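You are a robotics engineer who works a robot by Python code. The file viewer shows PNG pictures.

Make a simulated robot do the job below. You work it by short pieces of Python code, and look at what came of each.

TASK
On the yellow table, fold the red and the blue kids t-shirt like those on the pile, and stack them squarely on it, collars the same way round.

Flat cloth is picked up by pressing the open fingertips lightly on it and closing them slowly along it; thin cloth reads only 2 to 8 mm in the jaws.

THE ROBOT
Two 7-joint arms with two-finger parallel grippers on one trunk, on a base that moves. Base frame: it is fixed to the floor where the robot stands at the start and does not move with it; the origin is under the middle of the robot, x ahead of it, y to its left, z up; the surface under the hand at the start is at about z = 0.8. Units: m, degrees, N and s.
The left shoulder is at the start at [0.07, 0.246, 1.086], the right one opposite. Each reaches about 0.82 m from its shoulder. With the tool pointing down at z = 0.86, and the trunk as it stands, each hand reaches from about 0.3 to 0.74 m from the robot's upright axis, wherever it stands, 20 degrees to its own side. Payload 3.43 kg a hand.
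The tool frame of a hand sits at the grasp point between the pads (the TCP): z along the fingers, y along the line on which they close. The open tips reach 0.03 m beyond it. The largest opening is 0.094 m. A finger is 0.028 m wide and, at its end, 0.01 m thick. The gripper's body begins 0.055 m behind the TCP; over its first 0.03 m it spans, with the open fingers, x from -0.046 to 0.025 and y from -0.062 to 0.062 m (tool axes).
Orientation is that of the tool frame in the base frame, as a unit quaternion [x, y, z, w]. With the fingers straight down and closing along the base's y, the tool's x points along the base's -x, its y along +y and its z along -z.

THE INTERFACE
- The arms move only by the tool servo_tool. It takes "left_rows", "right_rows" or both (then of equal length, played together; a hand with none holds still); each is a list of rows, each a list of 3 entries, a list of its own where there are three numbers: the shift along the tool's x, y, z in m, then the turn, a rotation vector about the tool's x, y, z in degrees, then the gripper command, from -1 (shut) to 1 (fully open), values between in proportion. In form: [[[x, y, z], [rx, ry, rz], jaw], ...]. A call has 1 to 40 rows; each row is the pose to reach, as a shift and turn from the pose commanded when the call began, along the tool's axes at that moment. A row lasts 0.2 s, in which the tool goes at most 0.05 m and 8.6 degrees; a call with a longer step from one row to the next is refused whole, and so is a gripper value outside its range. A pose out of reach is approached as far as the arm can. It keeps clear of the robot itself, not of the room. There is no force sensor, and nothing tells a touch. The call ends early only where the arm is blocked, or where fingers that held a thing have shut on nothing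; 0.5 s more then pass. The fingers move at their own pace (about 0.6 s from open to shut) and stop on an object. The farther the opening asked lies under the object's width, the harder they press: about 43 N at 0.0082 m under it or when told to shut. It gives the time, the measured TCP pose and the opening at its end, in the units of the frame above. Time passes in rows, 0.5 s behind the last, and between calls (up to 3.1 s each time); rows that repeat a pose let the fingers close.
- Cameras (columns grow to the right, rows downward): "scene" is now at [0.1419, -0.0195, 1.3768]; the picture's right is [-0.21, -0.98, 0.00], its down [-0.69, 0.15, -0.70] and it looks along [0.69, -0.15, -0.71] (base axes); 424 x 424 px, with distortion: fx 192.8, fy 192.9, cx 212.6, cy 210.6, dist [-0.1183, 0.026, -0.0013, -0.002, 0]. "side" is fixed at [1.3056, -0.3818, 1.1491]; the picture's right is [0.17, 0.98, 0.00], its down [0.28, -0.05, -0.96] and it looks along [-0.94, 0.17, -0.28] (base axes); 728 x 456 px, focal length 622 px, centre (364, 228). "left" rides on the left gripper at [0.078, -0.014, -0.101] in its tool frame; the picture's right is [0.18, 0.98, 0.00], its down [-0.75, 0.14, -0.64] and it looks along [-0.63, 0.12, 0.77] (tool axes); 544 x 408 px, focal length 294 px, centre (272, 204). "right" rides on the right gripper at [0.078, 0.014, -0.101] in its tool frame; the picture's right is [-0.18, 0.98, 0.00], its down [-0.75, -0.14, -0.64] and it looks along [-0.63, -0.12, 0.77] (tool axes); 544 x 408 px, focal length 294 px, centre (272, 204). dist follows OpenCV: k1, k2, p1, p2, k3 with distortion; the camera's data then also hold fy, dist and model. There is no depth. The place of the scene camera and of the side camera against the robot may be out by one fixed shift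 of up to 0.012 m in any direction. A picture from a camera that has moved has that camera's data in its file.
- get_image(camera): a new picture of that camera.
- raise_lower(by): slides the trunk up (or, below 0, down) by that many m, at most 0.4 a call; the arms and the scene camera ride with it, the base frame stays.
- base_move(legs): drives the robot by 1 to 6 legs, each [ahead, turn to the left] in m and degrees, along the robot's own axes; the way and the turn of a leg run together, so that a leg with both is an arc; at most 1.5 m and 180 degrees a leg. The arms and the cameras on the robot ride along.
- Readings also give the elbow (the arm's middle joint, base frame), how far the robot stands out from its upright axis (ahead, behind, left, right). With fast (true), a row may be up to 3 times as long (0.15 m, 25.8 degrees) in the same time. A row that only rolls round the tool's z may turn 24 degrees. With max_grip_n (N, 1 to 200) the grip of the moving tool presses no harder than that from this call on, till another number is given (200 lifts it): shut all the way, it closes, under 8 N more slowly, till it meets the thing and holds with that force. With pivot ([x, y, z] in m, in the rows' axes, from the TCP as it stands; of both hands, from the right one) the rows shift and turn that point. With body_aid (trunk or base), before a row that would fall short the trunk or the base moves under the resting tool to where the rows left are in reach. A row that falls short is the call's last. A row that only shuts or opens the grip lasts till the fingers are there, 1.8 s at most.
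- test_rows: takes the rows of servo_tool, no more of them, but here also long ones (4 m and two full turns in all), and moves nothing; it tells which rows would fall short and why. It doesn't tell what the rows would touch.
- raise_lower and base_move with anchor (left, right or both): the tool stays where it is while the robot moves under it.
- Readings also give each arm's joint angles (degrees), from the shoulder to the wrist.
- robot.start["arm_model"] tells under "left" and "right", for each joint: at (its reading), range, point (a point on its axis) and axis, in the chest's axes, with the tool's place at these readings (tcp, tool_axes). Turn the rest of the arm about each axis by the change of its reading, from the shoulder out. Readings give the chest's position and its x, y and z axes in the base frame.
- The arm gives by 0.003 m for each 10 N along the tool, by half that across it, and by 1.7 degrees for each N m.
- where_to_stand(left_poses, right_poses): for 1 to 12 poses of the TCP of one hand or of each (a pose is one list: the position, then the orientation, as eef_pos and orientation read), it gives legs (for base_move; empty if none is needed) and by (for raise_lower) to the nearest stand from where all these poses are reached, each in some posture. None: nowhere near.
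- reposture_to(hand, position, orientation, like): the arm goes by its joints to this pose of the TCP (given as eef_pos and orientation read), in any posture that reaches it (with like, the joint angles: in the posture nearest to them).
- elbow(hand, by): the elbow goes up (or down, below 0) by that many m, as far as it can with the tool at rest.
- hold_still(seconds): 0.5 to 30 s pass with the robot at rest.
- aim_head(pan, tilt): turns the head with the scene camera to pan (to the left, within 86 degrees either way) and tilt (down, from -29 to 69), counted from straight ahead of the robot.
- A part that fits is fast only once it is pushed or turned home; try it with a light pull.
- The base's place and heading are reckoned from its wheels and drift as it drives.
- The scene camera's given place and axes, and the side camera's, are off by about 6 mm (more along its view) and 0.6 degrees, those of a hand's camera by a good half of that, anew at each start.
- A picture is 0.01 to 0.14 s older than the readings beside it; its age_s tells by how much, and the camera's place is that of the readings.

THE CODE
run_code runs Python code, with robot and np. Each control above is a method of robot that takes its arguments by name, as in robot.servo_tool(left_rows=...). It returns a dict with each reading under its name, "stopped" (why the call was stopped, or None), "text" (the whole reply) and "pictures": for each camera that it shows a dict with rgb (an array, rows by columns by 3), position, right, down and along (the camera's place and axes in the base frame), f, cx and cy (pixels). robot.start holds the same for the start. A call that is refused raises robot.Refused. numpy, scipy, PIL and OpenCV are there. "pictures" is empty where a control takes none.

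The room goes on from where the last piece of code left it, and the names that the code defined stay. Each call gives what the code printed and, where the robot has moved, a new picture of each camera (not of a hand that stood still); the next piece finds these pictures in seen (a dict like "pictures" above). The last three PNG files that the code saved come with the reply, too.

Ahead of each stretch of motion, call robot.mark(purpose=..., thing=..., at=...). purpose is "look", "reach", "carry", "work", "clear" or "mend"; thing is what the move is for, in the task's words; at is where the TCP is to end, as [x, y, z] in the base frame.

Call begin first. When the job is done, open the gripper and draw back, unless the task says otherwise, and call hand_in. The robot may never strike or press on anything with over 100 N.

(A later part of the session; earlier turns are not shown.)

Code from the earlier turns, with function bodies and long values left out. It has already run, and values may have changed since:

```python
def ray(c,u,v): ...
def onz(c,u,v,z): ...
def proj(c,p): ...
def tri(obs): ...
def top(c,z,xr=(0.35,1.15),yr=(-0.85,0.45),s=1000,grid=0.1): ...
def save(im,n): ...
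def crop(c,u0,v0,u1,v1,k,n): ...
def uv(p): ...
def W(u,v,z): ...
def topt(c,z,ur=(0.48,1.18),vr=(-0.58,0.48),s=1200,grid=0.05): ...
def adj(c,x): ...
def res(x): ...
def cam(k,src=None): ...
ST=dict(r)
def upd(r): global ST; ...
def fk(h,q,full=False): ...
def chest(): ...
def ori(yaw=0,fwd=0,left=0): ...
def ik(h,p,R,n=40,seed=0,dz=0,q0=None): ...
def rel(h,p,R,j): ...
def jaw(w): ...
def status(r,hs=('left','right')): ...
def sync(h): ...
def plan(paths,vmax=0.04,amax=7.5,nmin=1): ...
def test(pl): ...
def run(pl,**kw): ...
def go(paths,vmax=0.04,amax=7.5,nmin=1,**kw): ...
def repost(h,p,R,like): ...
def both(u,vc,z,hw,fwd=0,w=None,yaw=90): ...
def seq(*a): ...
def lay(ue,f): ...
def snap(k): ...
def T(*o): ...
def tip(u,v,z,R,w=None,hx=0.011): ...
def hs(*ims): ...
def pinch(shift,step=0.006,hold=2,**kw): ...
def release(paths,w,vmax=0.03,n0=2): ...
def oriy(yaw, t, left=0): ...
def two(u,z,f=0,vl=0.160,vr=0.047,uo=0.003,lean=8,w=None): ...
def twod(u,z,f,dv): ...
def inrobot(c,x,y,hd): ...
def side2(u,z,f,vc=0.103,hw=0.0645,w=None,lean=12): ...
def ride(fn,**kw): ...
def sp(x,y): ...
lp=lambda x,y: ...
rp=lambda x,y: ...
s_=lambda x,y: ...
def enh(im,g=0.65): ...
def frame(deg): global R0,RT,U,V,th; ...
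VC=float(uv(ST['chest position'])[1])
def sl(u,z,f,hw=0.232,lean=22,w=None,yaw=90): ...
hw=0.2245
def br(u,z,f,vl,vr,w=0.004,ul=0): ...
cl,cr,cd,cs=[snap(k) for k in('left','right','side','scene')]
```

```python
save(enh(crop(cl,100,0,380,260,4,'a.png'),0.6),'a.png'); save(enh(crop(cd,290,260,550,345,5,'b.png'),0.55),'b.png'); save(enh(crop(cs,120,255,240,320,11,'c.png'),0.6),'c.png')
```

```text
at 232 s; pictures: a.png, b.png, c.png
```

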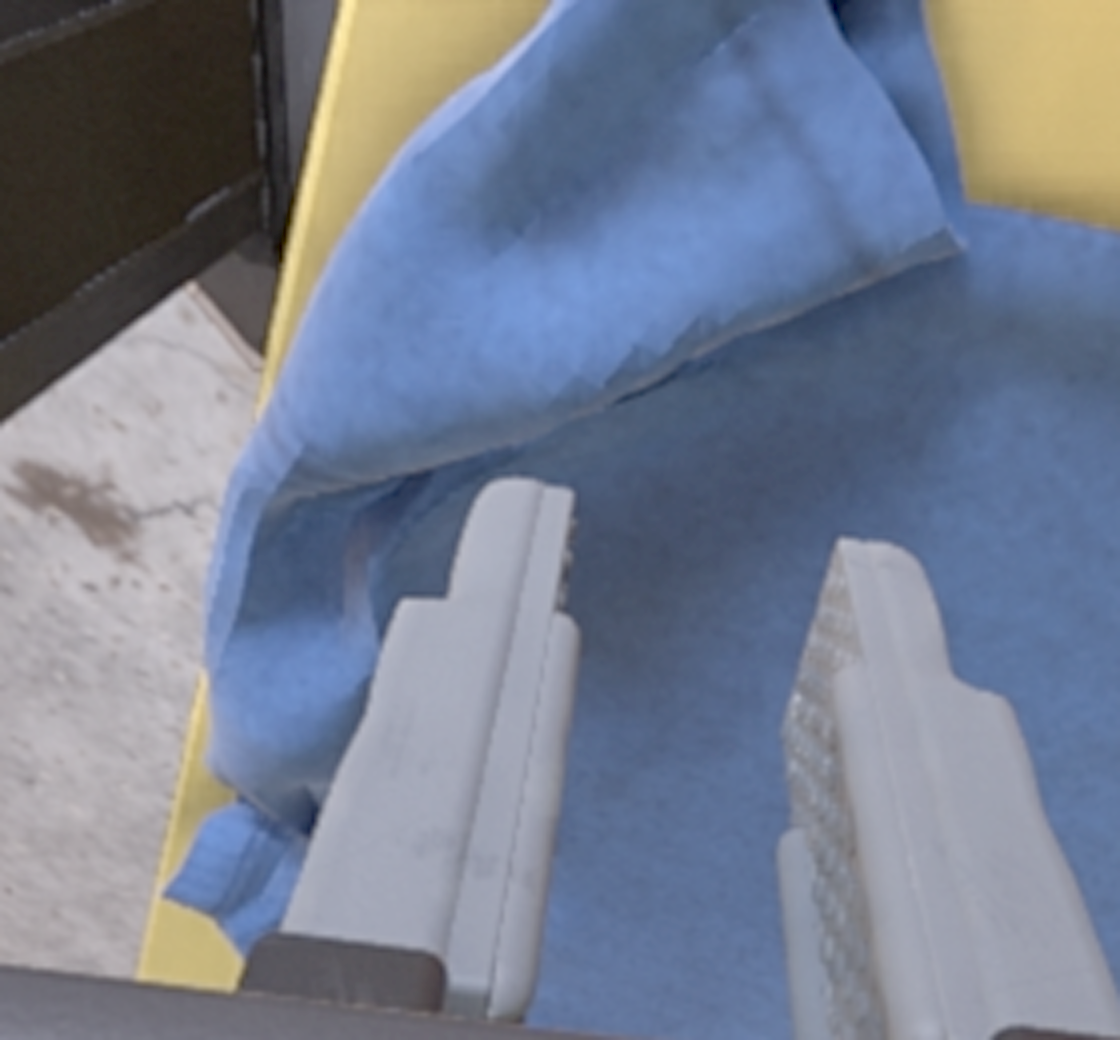

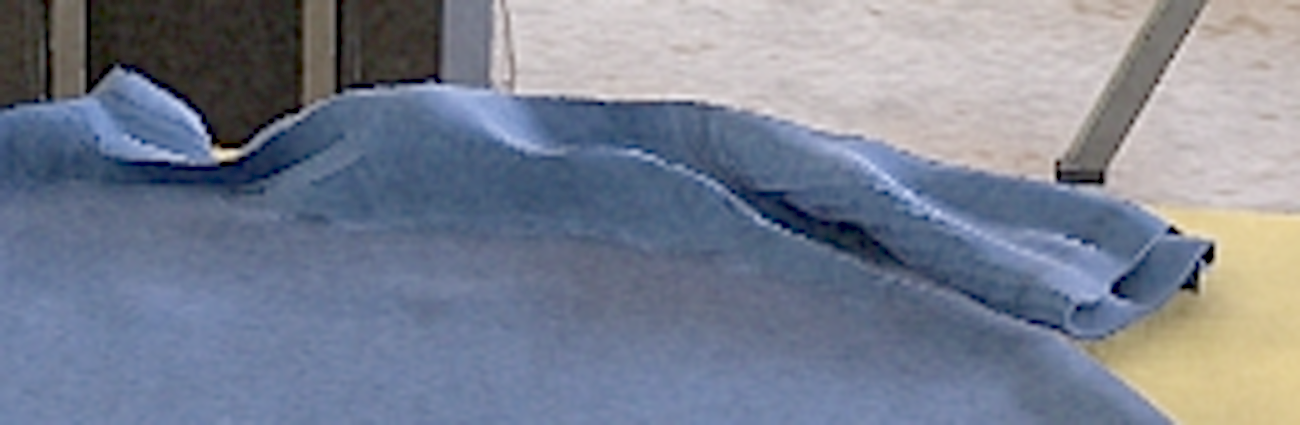

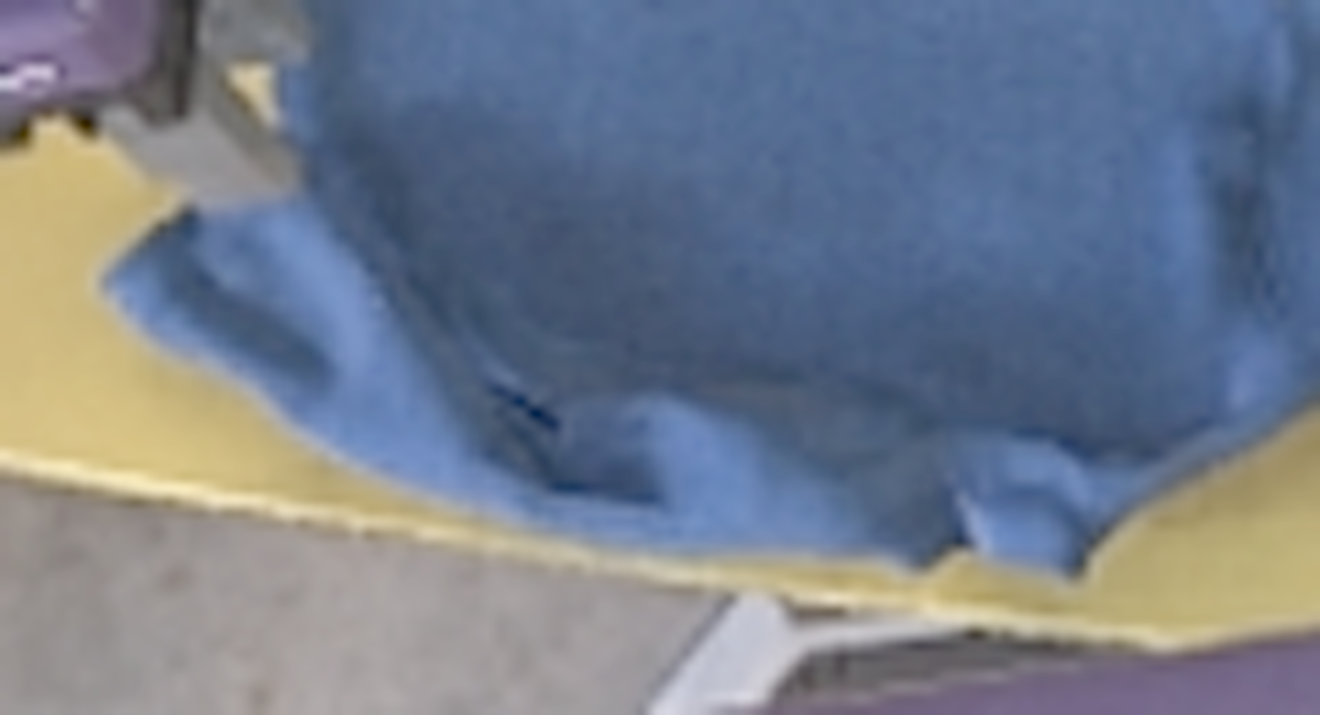

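```python
robot.mark(purpose="mend",thing="blue kids t-shirt, straighten",at=list(W(0.955,-0.243,0.833)))
Rf=ori(0,8)
go({'left':[tip(0.78,-0.076,0.89,ori(-40,0,-2),0.025),tip(0.866,-0.078,0.84,Rf,0.025),tip(0.868,-0.078,0.81,Rf),tip(0.868,-0.078,0.8015,Rf)],
    'right':[tip(0.79,-0.36,0.89,ori(40,0,2),0.025),tip(0.892,-0.325,0.84,Rf,0.025),tip(0.894,-0.323,0.81,Rf),tip(0.894,-0.323,0.8015,Rf)]},vmax=[0.04,0.04,0.02,0.007])
go({'left':[tip(0.915,-0.096,0.8015,Rf),tip(0.958,-0.117,0.8015,Rf)],'right':[tip(0.926,-0.345,0.8015,Rf),tip(0.956,-0.368,0.8015,Rf)]},vmax=0.012)
cl,cr,cd,cs=[snap(k) for k in('left','right','side','scene')]
save(enh(topt(cs,0.807,(0.48,1.15),(-0.62,0.12),1500)),'a.png'); save(enh(crop(cd,130,270,650,456,2.6,'b.png')),'b.png')
```

```text
15 rows: every row is in reach
t 235.2 stopped None chest [ 0.3341 -0.2483  1.1953] head -2.6
  left [ 0.8621 -0.0806  0.8339] cmd [ 0.8638 -0.078   0.8327] dang 0.3 w 0.0244 [96.8, 33.6, 52.4, 93.8, -77.8, -60.4, 78.1] elb [0.6594 0.1381 1.207 ]
  right [ 0.8877 -0.325   0.8342] cmd [ 0.8898 -0.323   0.8327] dang 0.6 w 0.0244 [70.0, 23.4, 89.1, 79.2, -87.5, -88.7, 85.3] elb [ 0.6641 -0.5825  1.1   ]
9 rows: every row is in reach
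t 237.5 stopped None chest [ 0.3339 -0.2484  1.1952] head -2.6
  left [ 0.9521 -0.1191  0.8339] cmd [ 0.9538 -0.117   0.8327] dang 0.4 w 0.0244 [88.5, 18.1, 59.8, 63.6, -64.7, -66.1, 63.7] elb [0.6878 0.0633 1.173 ]
  right [ 0.9489 -0.37    0.8343] cmd [ 0.9518 -0.368   0.8327] dang 0.6 w 0.0244 [70.5, 21.0, 92.0, 63.3, -84.9, -85.9, 69.9] elb [ 0.6686 -0.5713  1.102 ]
at 237 s; pictures: scene, right, left, side, a.png, b.png
```

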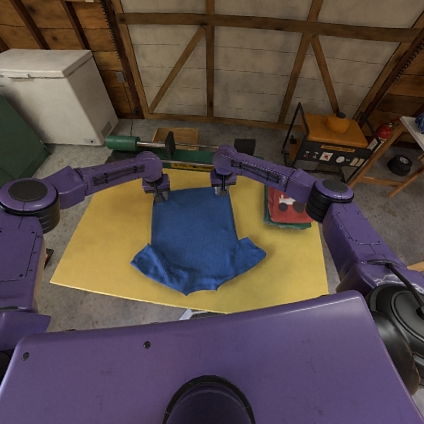

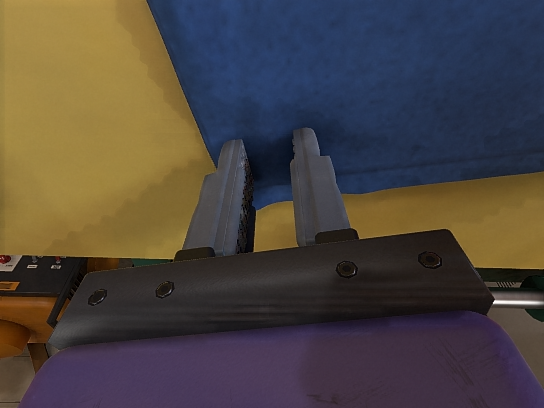

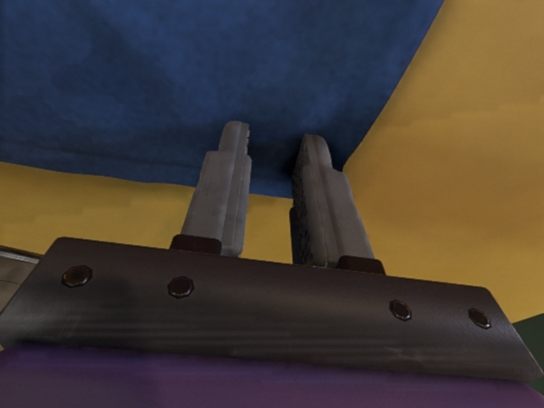

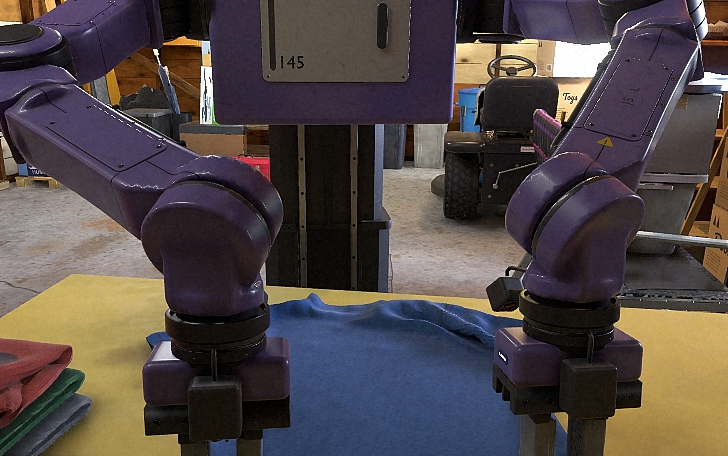

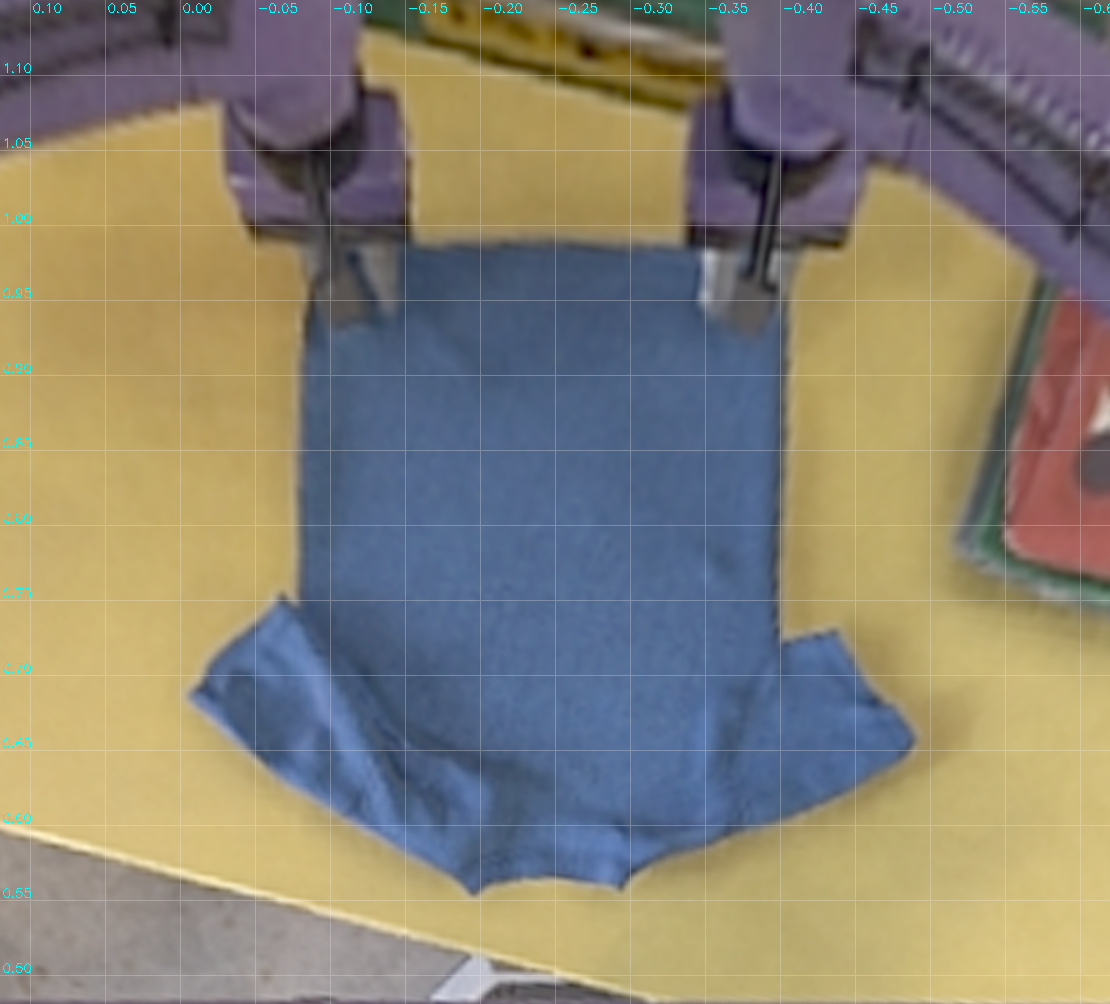

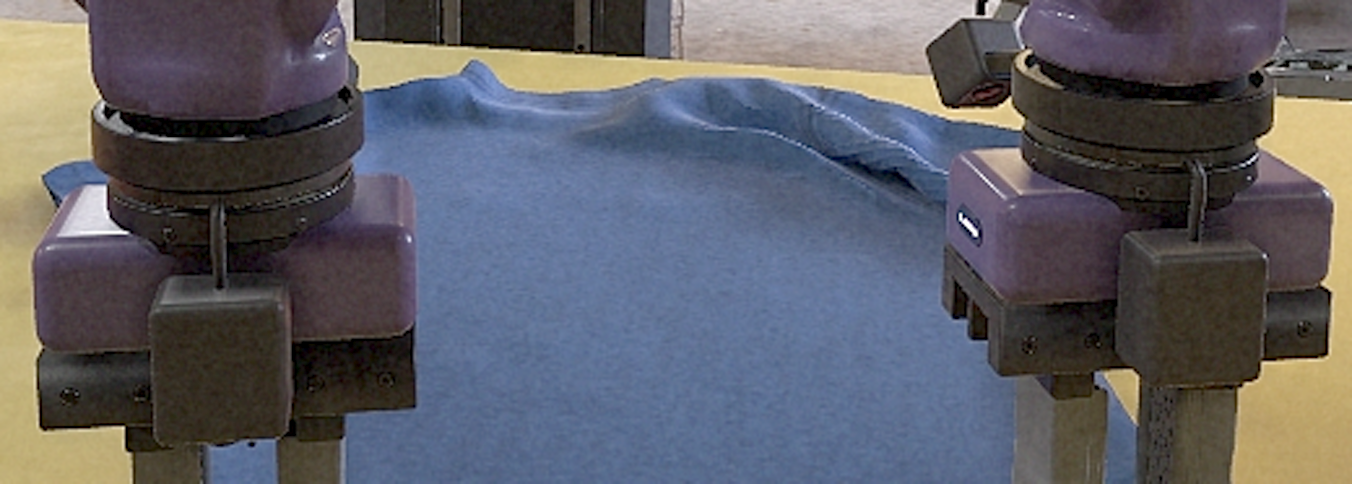

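```python
C=-0.244
def sidefold(s,su,sd,hu,lean,f=10,land=None):
    "s=+1 left side, -1 right; sleeve grip at (su, C+s*sd); hem grip at (hu, C+s*0.156)"
    hh,sh=('left','right') if s>0 else ('right','left')
    v=lambda d:C+s*d
    land=land if land is not None else 0.17-(sd-0.01)+0.03
    ap={sh:[tip(su+0.02,v(0.0),0.875,ori(0,10,s*2),0.036),tip(su,v(sd-0.04),0.86,ori(0,f,s*lean),0.04),tip(su,v(sd),0.83,ori(0,f,s*lean),0.04)],
        hh:[tip(hu,v(0.14),0.85,ori(0,8),0.036),tip(hu,v(0.15),0.85,ori(0,8)),tip(hu,v(0.156),0.835,ori(0,8))]}
    fo={sh:[tip(su,v(sd),0.803,ori(0,f,s*lean)),tip(su,v(sd-0.03),0.845,ori(0,f+4,s*(lean+2))),tip(su,v(0.15),0.90,ori(0,f+6,s*12)),tip(su,v(0.08),0.925,ori(0,f+4,s*15)),tip(su,v(0.0),0.88,ori(0,10,s*20)),tip(su,v(land),0.828,ori(0,8,s*26))],
        hh:[tip(hu,v(0.156),0.801,ori(0,8)),tip(hu,v(0.138),0.818,ori(0,8)),tip(hu,v(0.113),0.843,ori(0,10)),tip(hu,v(0.08),0.854,ori(0,14,s*8)),tip(hu,v(0.042),0.838,ori(0,18,s*15)),tip(hu,v(0.02),0.814,ori(0,20,s*20))]}
    return ap,fo
for s,su,sd in((1,0.69,0.226),(-1,0.665,0.232)):
    for lean,f in((3,10),(6,8),(9,8)):
        ap,fo=sidefold(s,su,sd,0.962,lean,f); print(s,lean,end=' '); test(plan({h:ap[h]+fo[h] for h in ap}))
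```

```text
1 3 26 rows: right hand would fall short: row 16 (row 16: the arm would meet the robot's body; short by 0.023 m and 0.0 degrees; another posture of the arm reaches the last pose; with body_aid the robot looks for a place from which the rows are in reach)
1 6 26 rows: every row is in reach
1 9 26 rows: every row is in reach
-1 3 28 rows: left hand would fall short: row 17 (row 17: the arm would meet the robot's body; short by 0.004 m and 0.0 degrees; another posture of the arm reaches the last pose; with body_aid the robot looks for a place from which the rows are in reach)
-1 6 28 rows: every row is in reach
-1 9 27 rows: every row is in reach
at 237 s; pictures: scene, side
```

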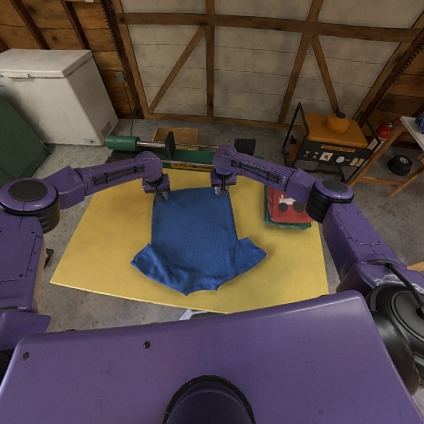

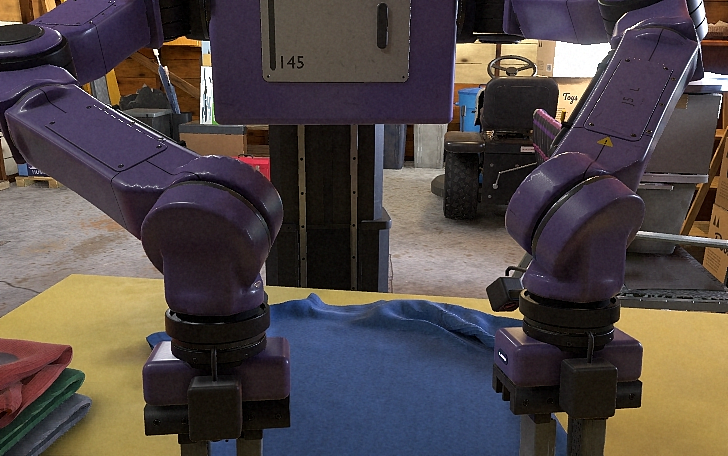

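```python
robot.mark(purpose="reach",thing="blue kids t-shirt, left side",at=list(W(0.69,C+0.226,0.834)))
ap,fo=sidefold(1,0.69,0.226,0.962,6,8)
ap['right']=[tip(0.945,-0.364,0.83,Rf,0.03)]+ap['right']; ap['left']=[tip(0.958,-0.116,0.825,Rf,0.03),tip(0.96,-0.105,0.835,Rf,0.036),tip(0.962,-0.095,0.835,Rf),tip(0.962,-0.09,0.835,Rf)]
go(ap,vmax=[0.025,0.042,0.04,0.03])
cl,cr,cd,cs=[snap(k) for k in('left','right','side','scene')]
save(hs(enh(topt(cr,0.812,(0.60,0.80),(-0.15,0.05),3000,0.02)),enh(topt(cl,0.806,(0.86,1.06),(-0.20,0.0),3000,0.02))),'a.png')
```

```text
16 rows: every row is in reach
t 241.9 stopped None chest [ 0.3345 -0.2482  1.1953] head -2.6
  left [ 0.9566 -0.0921  0.8658] cmd [ 0.9578 -0.09    0.8662] dang 0.3 w 0.0366 [92.6, 23.0, 59.8, 67.8, -62.7, -68.4, 62.5] elb [0.6818 0.087  1.193 ]
  right [ 0.6863 -0.0218  0.8602] cmd [ 0.6858 -0.0211  0.8611] dang 0.8 w 0.0392 [68.1, -19.3, 82.9, 71.1, -89.5, -94.3, 122.0] elb [ 0.6475 -0.372   1.094 ]
at 242 s; pictures: scene, right, left, side, a.png
```

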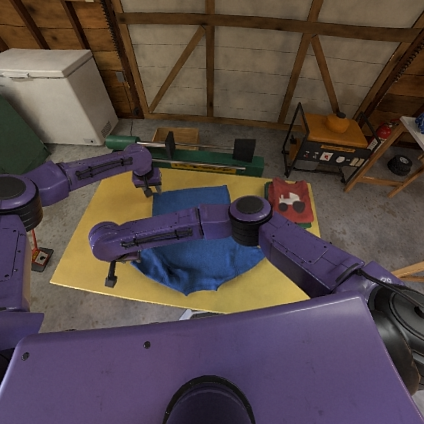

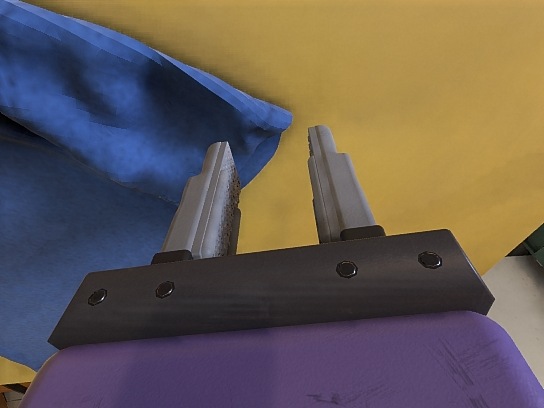

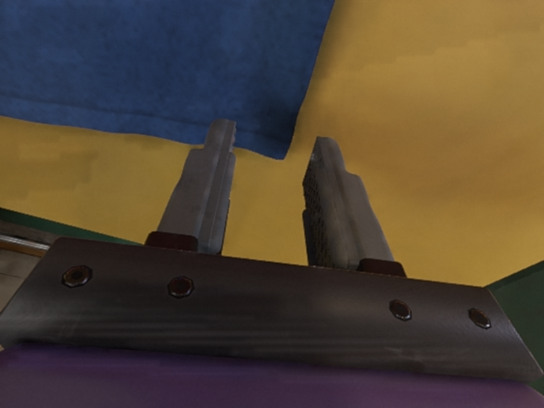

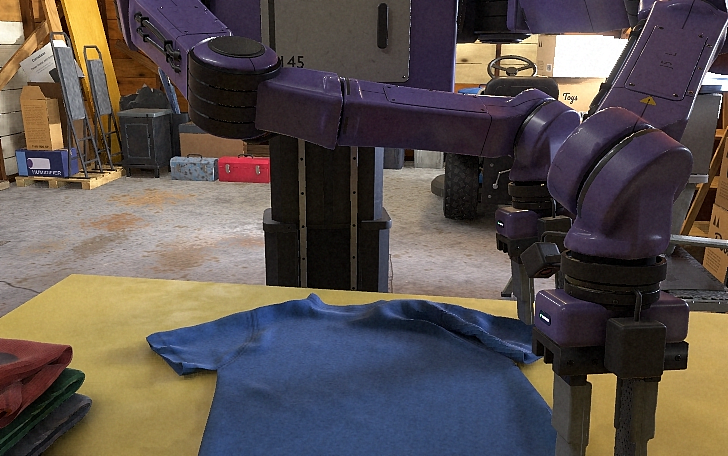

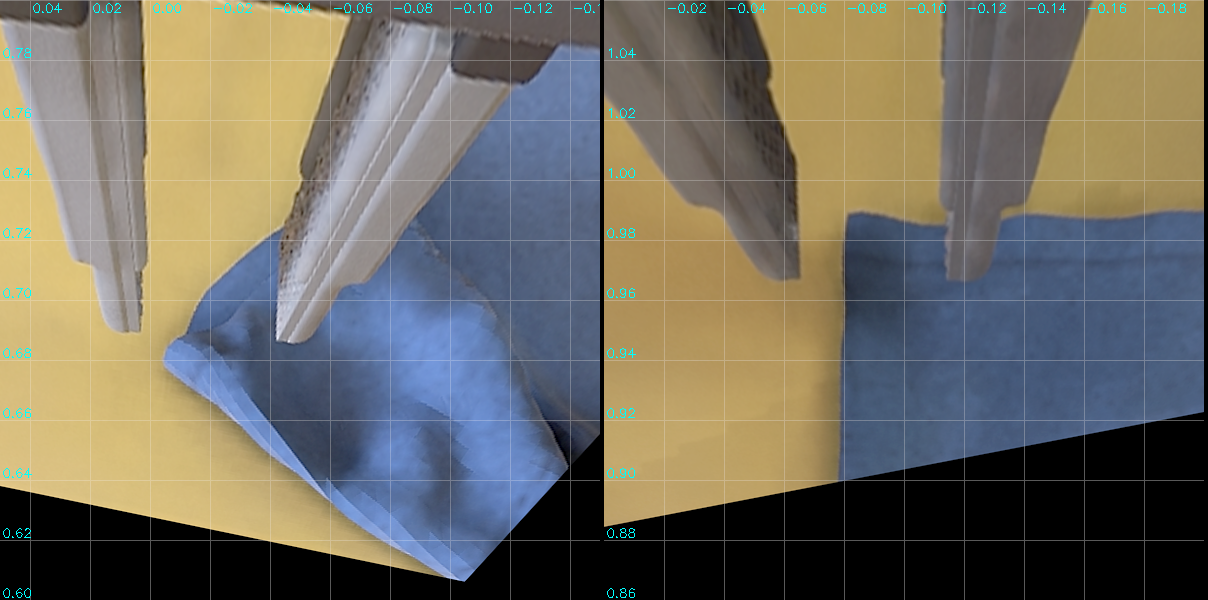

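```python
RS=ori(0,8,6)
go({'right':[tip(0.688,-0.017,0.812,RS),tip(0.688,-0.017,0.8035,RS)],'left':[tip(0.963,-0.085,0.81,Rf),tip(0.963,-0.085,0.8005,Rf)]},vmax=[0.02,0.006])
robot.mark(purpose="work",thing="blue kids t-shirt, left side",at=list(W(0.665,-0.29,0.855)))
pinch({'right':(0,-0.004,-0.002),'left':(0,-0.014,0)})
save(np.hstack([enh(snap(k)['rgb']) for k in('left','right')]),'a.png')
if min(ST['left_width'],ST['right_width'])>0.001:
    go({'right':[tip(0.672,-0.03,0.85,ori(0,10,8)),tip(0.664,-0.085,0.912,ori(0,12,12)),tip(0.662,-0.158,0.94,ori(0,10,15)),tip(0.662,-0.235,0.895,ori(0,6,20)),tip(0.662,-0.285,0.832,ori(0,5,26))],
        'left':[tip(0.963,-0.106,0.817,Rf),tip(0.963,-0.128,0.841,ori(0,10)),tip(0.963,-0.16,0.853,ori(0,14,8)),tip(0.963,-0.198,0.837,ori(0,18,15)),tip(0.963,-0.218,0.814,ori(0,20,20))]},vmax=0.028)
    cl,cr,cd,cs=[snap(k) for k in('left','right','side','scene')]
    save(enh(topt(cs,0.81,(0.48,1.15),(-0.62,0.12),1500)),'b.png'); save(enh(topt(cd,0.81,(0.52,0.95),(-0.52,-0.05),2000)),'c.png')
```

```text
3 rows: every row is in reach
t 242.8 stopped None chest [ 0.3333 -0.2485  1.1954] head -2.6
  left [ 0.9575 -0.0869  0.8335] cmd [ 0.9588 -0.085   0.8317] dang 0.2 w 0.0366 [89.0, 21.4, 58.5, 63.8, -63.7, -64.7, 59.6] elb [0.6841 0.0791 1.175 ]
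  right [ 0.6835 -0.0207  0.836 ] cmd [ 0.6838 -0.0201  0.8346] dang 0.7 w 0.0392 [65.5, -20.1, 80.9, 68.2, -92.4, -91.4, 120.2] elb [ 0.6404 -0.3683  1.083 ]
t 244.6 stopped None chest [ 0.3335 -0.2483  1.1932] head -2.6
  left [ 0.957  -0.1008  0.8338] cmd [ 0.9588 -0.099   0.8317] dang 0.2 w 0.003 [88.8, 20.1, 59.5, 63.7, -64.5, -65.5, 61.6] elb [0.6854 0.0722 1.172 ]
  right [ 0.6831 -0.0237  0.8344] cmd [ 0.6838 -0.0241  0.8326] dang 0.4 w 0.003 [65.7, -19.1, 80.9, 69.7, -92.5, -91.0, 120.3] elb [ 0.6426 -0.3732  1.081 ]
14 rows: every row is in reach
t 248.6 stopped None chest [ 0.3345 -0.2482  1.196 ] head -2.6
  left [ 0.9513 -0.2308  0.8446] cmd [ 0.9534 -0.2283  0.8443] dang 0.3 w 0.003 [87.8, -10.9, 49.6, 47.0, -69.1, -80.0, 90.8] elb [ 0.6843 -0.08    1.166 ]
  right [ 0.6583 -0.2982  0.8614] cmd [ 0.6596 -0.2982  0.8598] dang 0.8 w 0.003 [55.5, 51.6, 90.2, 131.8, -106.2, -69.1, 100.4] elb [ 0.5705 -0.7038  1.081 ]
at 249 s; pictures: scene, right, left, side, a.png, b.png, c.png
```

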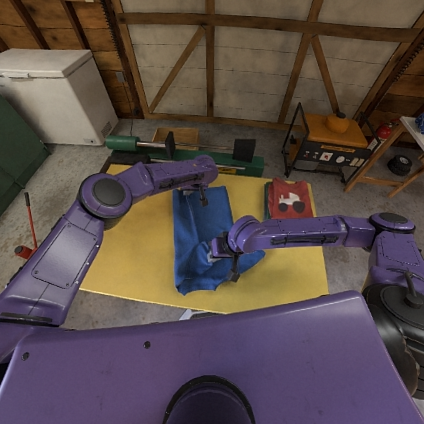

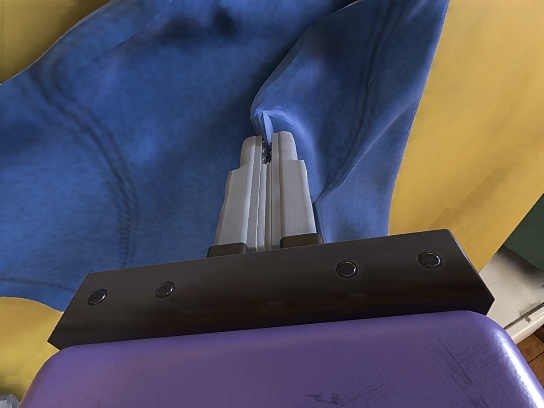

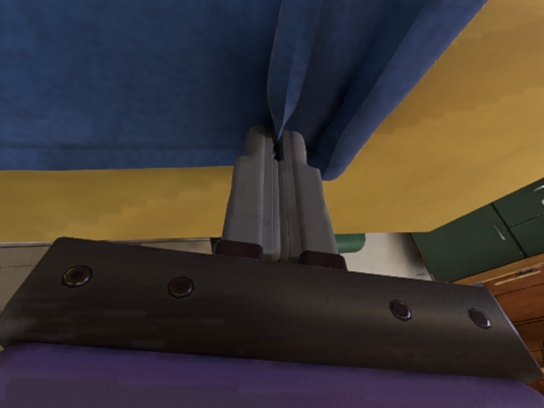

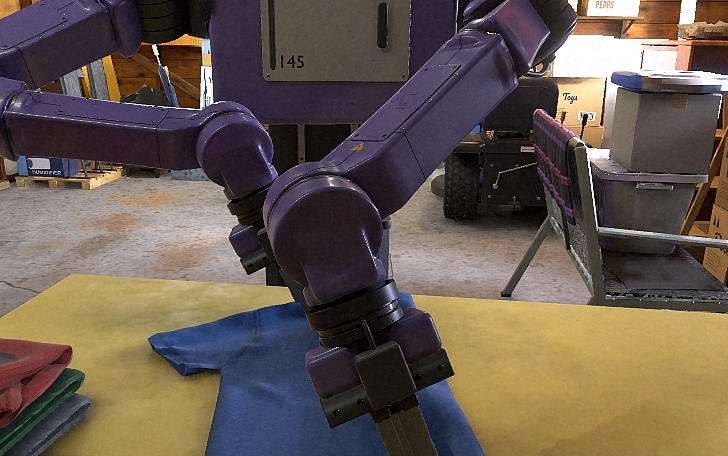

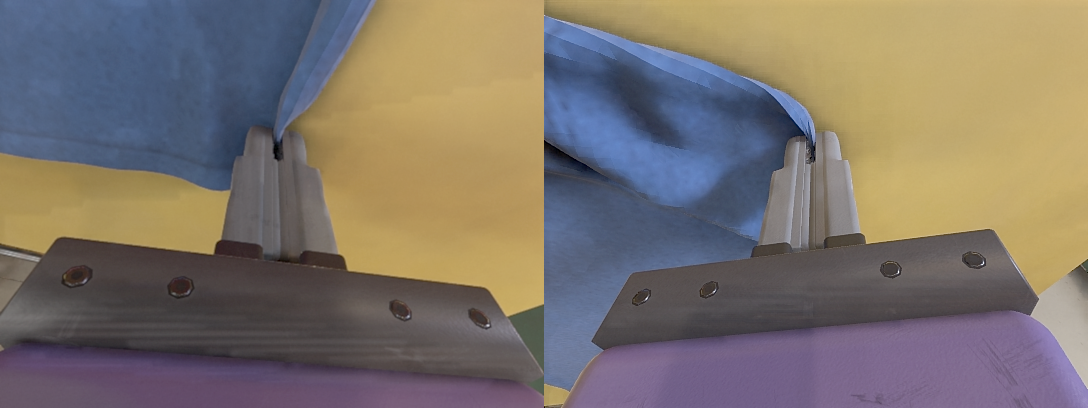

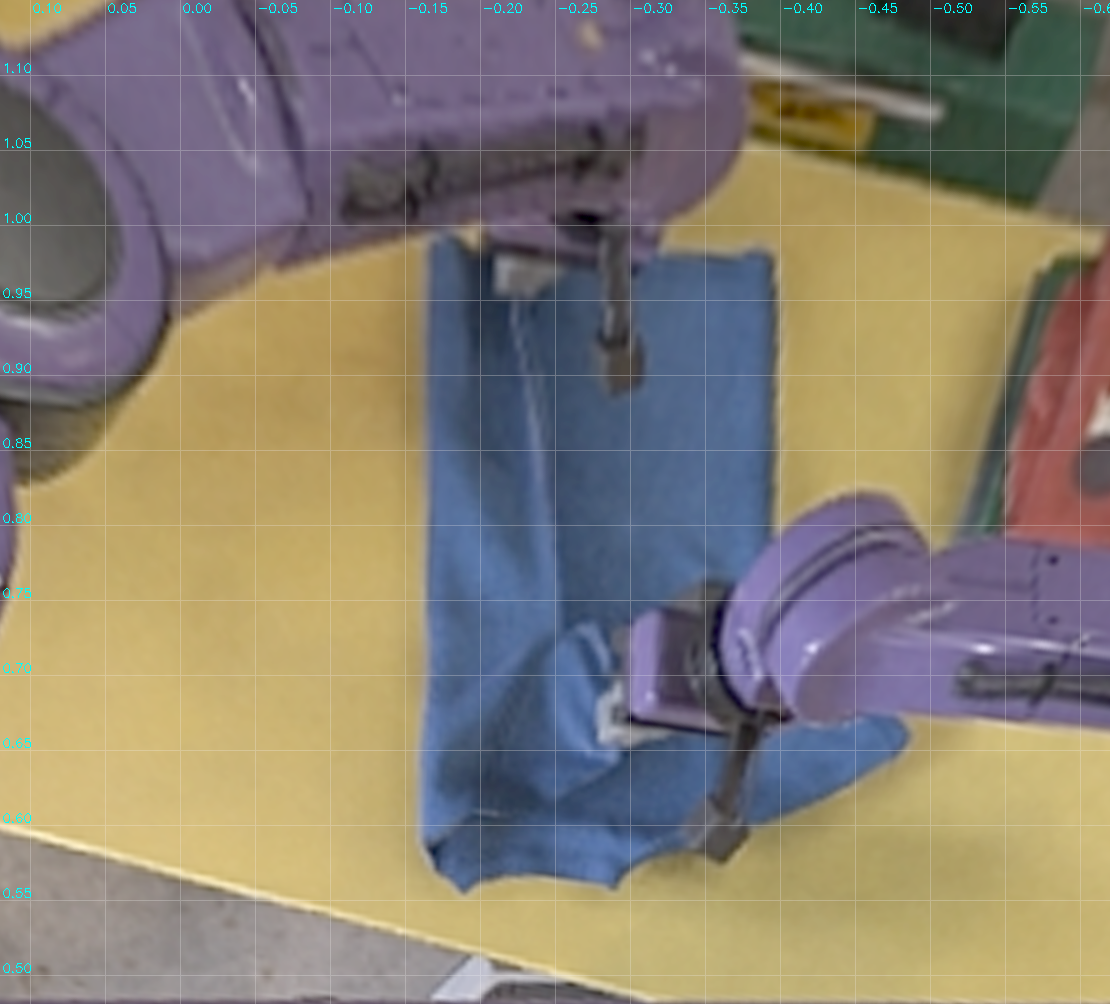

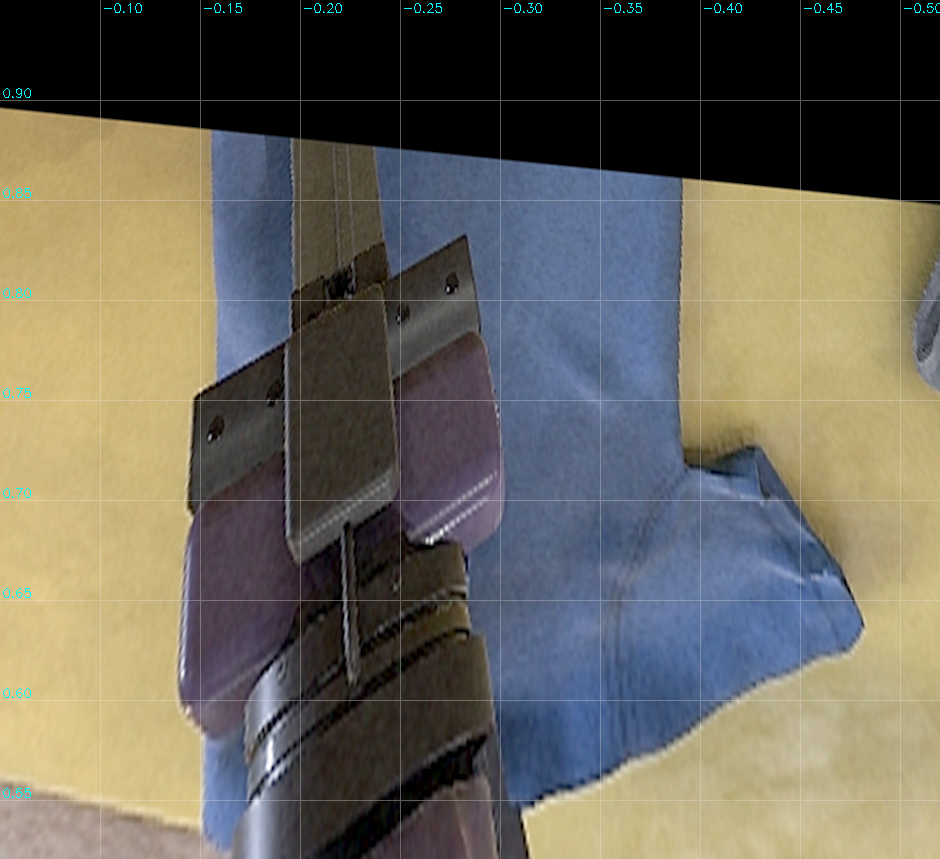

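```python
go({'right':[tip(0.662,-0.28,0.811,ori(0,5,30))],'left':[tip(0.963,-0.208,0.809,ori(0,20,22))]},vmax=0.008)
robot.mark(purpose="reach",thing="blue kids t-shirt, right side",at=list(W(0.66,-0.47,0.834)))
release({'right':[tip(0.662,-0.305,0.84,ori(0,5,30)),tip(0.74,-0.41,0.88,ori(0,8,10),0.036),tip(0.90,-0.40,0.87,Rf),tip(0.95,-0.393,0.85,Rf),tip(0.958,-0.391,0.835,Rf)],
         'left':[tip(0.96,-0.222,0.84,ori(0,22,20)),tip(0.85,-0.19,0.89,ori(0,12,8),0.036),tip(0.69,-0.25,0.885,ori(0,8,0),0.04),tip(0.665,-0.41,0.865,ori(0,8,-5)),tip(0.662,-0.47,0.835,ori(0,8,-6))]},0.022,vmax=[0.025,0.04,0.04,0.04,0.03])
cl,cr,cd,cs=[snap(k) for k in('left','right','side','scene')]
save(hs(enh(topt(cl,0.81,(0.58,0.78),(-0.54,-0.34),3000,0.02)),enh(topt(cr,0.806,(0.86,1.06),(-0.48,-0.28),3000,0.02))),'a.png'); save(enh(crop(cd,130,270,650,456,2.6,'b.png')),'b.png')
```

```text
3 rows: every row is in reach
t 249.6 stopped None chest [ 0.3345 -0.2485  1.196 ] head -2.6
  left [ 0.9512 -0.2222  0.8399] cmd [ 0.9535 -0.2192  0.8389] dang 0.3 w 0.003 [87.3, -11.2, 48.3, 46.4, -68.9, -80.9, 91.8] elb [ 0.6834 -0.0811  1.163 ]
  right [ 0.6585 -0.2955  0.8398] cmd [ 0.6597 -0.295   0.8378] dang 0.7 w 0.003 [52.2, 52.4, 89.3, 129.0, -110.3, -60.5, 94.3] elb [ 0.5606 -0.7063  1.073 ]
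18 rows: every row is in reach
t 254.8 stopped None chest [ 0.3345 -0.2484  1.1945] head -2.6
  left [ 0.6553 -0.469   0.8673] cmd [ 0.6578 -0.4669  0.8661] dang 0.1 w 0.0389 [88.3, -22.3, 67.8, 79.2, -76.0, -76.2, 126.5] elb [ 0.6619 -0.1381  1.176 ]
  right [ 0.9522 -0.3931  0.8666] cmd [ 0.9538 -0.391   0.8662] dang 0.5 w 0.0359 [72.1, 25.7, 94.8, 68.1, -82.8, -90.5, 70.8] elb [ 0.6647 -0.5945  1.113 ]
at 255 s; pictures: scene, right, left, side, a.png, b.png
```

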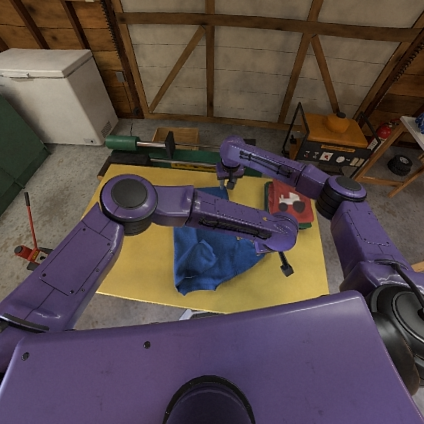

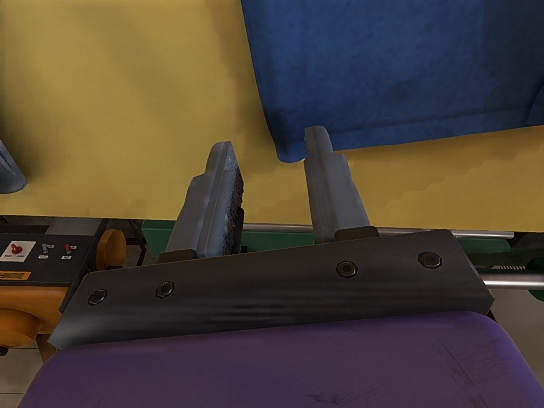

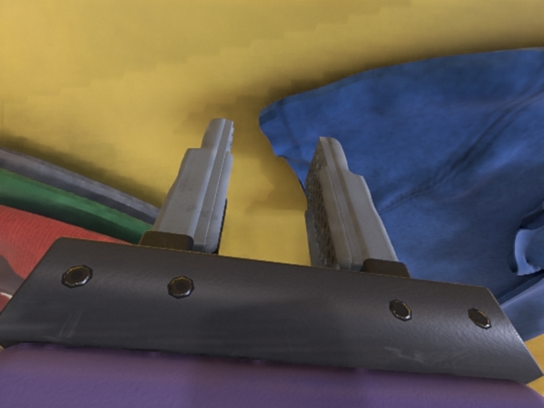

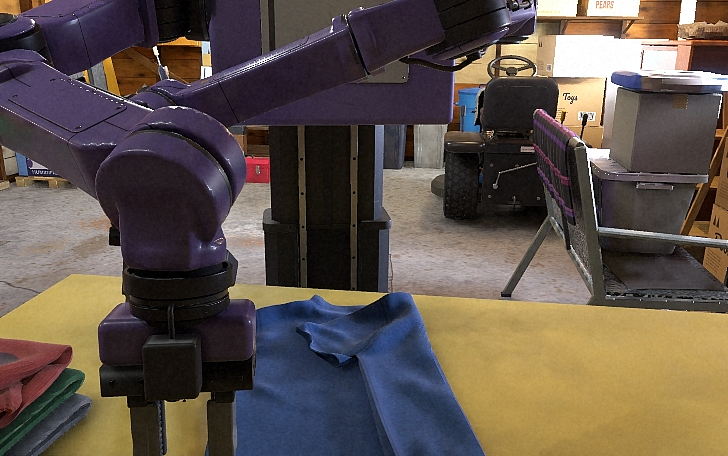

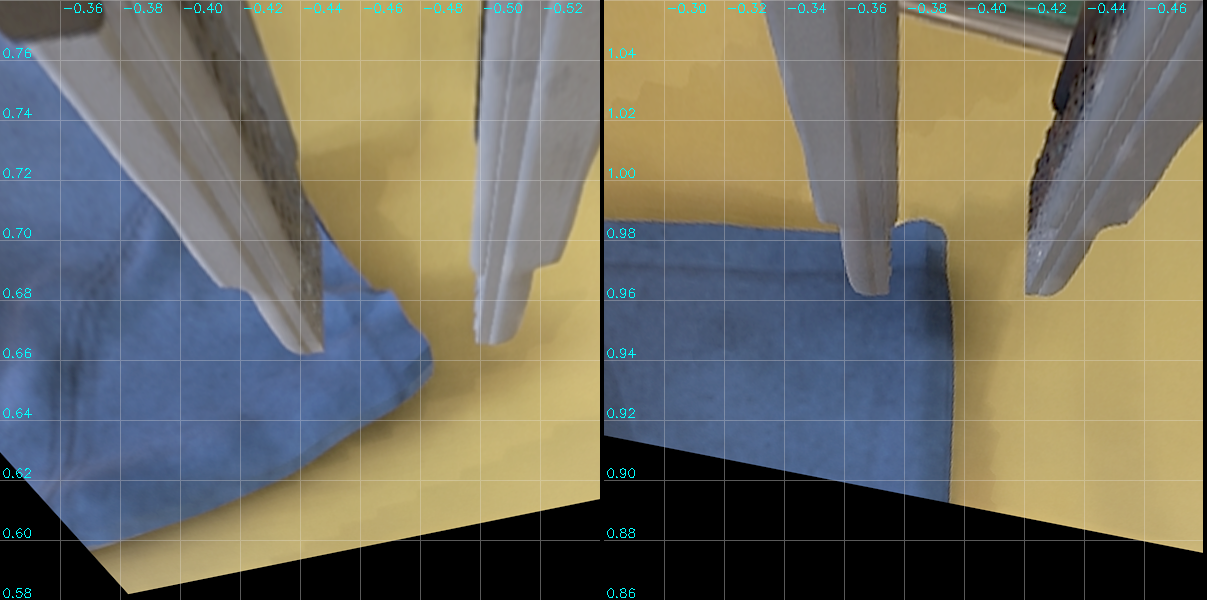

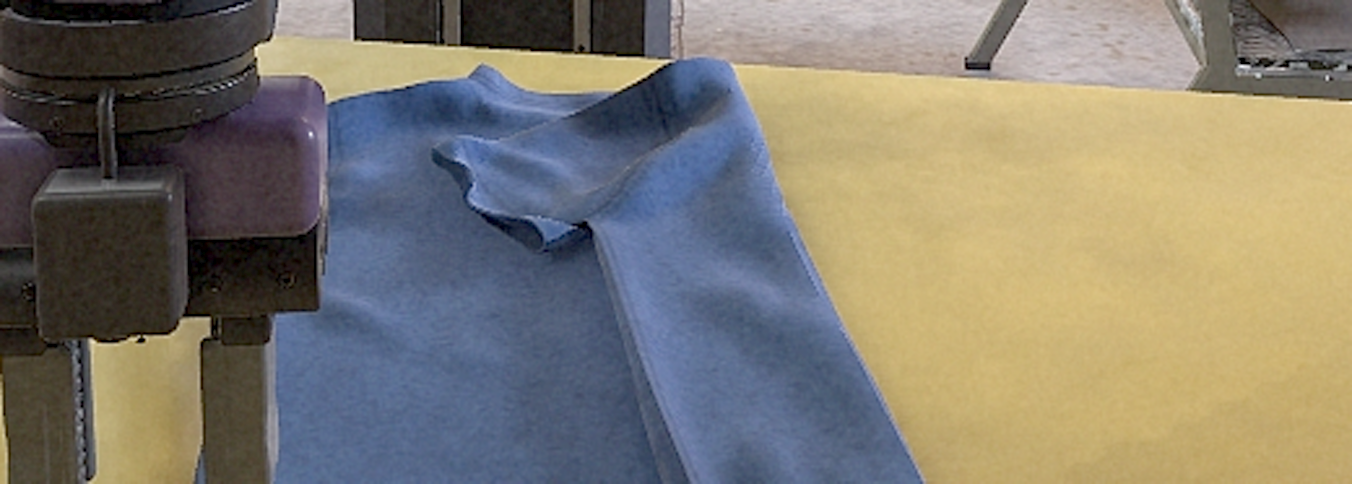

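```python
RS=ori(0,8,-6)
go({'left':[tip(0.662,-0.472,0.812,RS),tip(0.662,-0.472,0.8035,RS)],'right':[tip(0.958,-0.390,0.81,Rf),tip(0.958,-0.390,0.8005,Rf)]},vmax=[0.02,0.006])
robot.mark(purpose="work",thing="blue kids t-shirt, right side",at=list(W(0.662,-0.215,0.85)))
pinch({'left':(0,0.016,-0.002),'right':(0,0.016,0)})
save(np.hstack([enh(snap(k)['rgb']) for k in('left','right')]),'a.png')
if min(ST['left_width'],ST['right_width'])>0.001:
    go({'left':[tip(0.662,-0.44,0.845,ori(0,10,-8)),tip(0.662,-0.392,0.895,ori(0,12,-12)),tip(0.662,-0.33,0.92,ori(0,10,-15)),tip(0.662,-0.262,0.88,ori(0,6,-20)),tip(0.662,-0.225,0.828,ori(0,5,-28))],
        'right':[tip(0.958,-0.369,0.815,Rf),tip(0.958,-0.352,0.836,ori(0,10)),tip(0.958,-0.326,0.846,ori(0,14,-8)),tip(0.958,-0.297,0.833,ori(0,18,-15)),tip(0.958,-0.28,0.813,ori(0,20,-20))]},vmax=0.028)
    cl,cr,cd,cs=[snap(k) for k in('left','right','side','scene')]
    save(enh(topt(cs,0.81,(0.48,1.15),(-0.62,0.12),1500)),'b.png'); save(enh(topt(cd,0.81,(0.52,0.95),(-0.52,-0.05),2000)),'c.png')
```

```text
3 rows: every row is in reach
t 255.7 stopped None chest [ 0.3337 -0.2482  1.195 ] head -2.6
  left [ 0.6555 -0.4709  0.8366] cmd [ 0.6578 -0.4689  0.8346] dang 0.1 w 0.0389 [78.1, -21.5, 69.4, 75.3, -83.8, -80.0, 125.8] elb [ 0.6558 -0.1344  1.132 ]
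  right [ 0.9518 -0.3925  0.8341] cmd [ 0.9538 -0.39    0.8317] dang 0.4 w 0.0359 [69.3, 23.8, 94.1, 64.4, -85.9, -86.0, 68.0] elb [ 0.6632 -0.5855  1.099 ]
t 257.5 stopped None chest [ 0.3337 -0.2482  1.1949] head -2.6
  left [ 0.6552 -0.4546  0.8346] cmd [ 0.6578 -0.4529  0.8326] dang 0.3 w 0.0011 [79.5, -18.3, 68.5, 80.2, -85.0, -78.4, 127.3] elb [ 0.6641 -0.12    1.136 ]
  right [ 0.9522 -0.3773  0.8341] cmd [ 0.9538 -0.374   0.8317] dang 0.6 w 0.0026 [69.9, 21.4, 93.2, 62.9, -85.7, -86.1, 69.1] elb [ 0.6676 -0.5733  1.1   ]
12 rows: every row is in reach
t 261.3 stopped None chest [ 0.3345 -0.2486  1.1953] head -2.6
  left [ 0.6577 -0.2128  0.8563] cmd [ 0.6597 -0.2109  0.8553] dang 0.2 w 0.0 [77.6, 47.2, 67.4, 130.5, -110.5, -51.9, 105.5] elb [0.615  0.1911 1.138 ]
  right [ 0.9471 -0.2723  0.8431] cmd [ 0.9484 -0.2697  0.8433] dang 0.5 w 0.0022 [73.3, -3.3, 81.6, 49.0, -96.0, -97.7, 93.9] elb [ 0.6781 -0.4497  1.109 ]
at 261 s; pictures: scene, right, left, side, a.png, b.png, c.png
```

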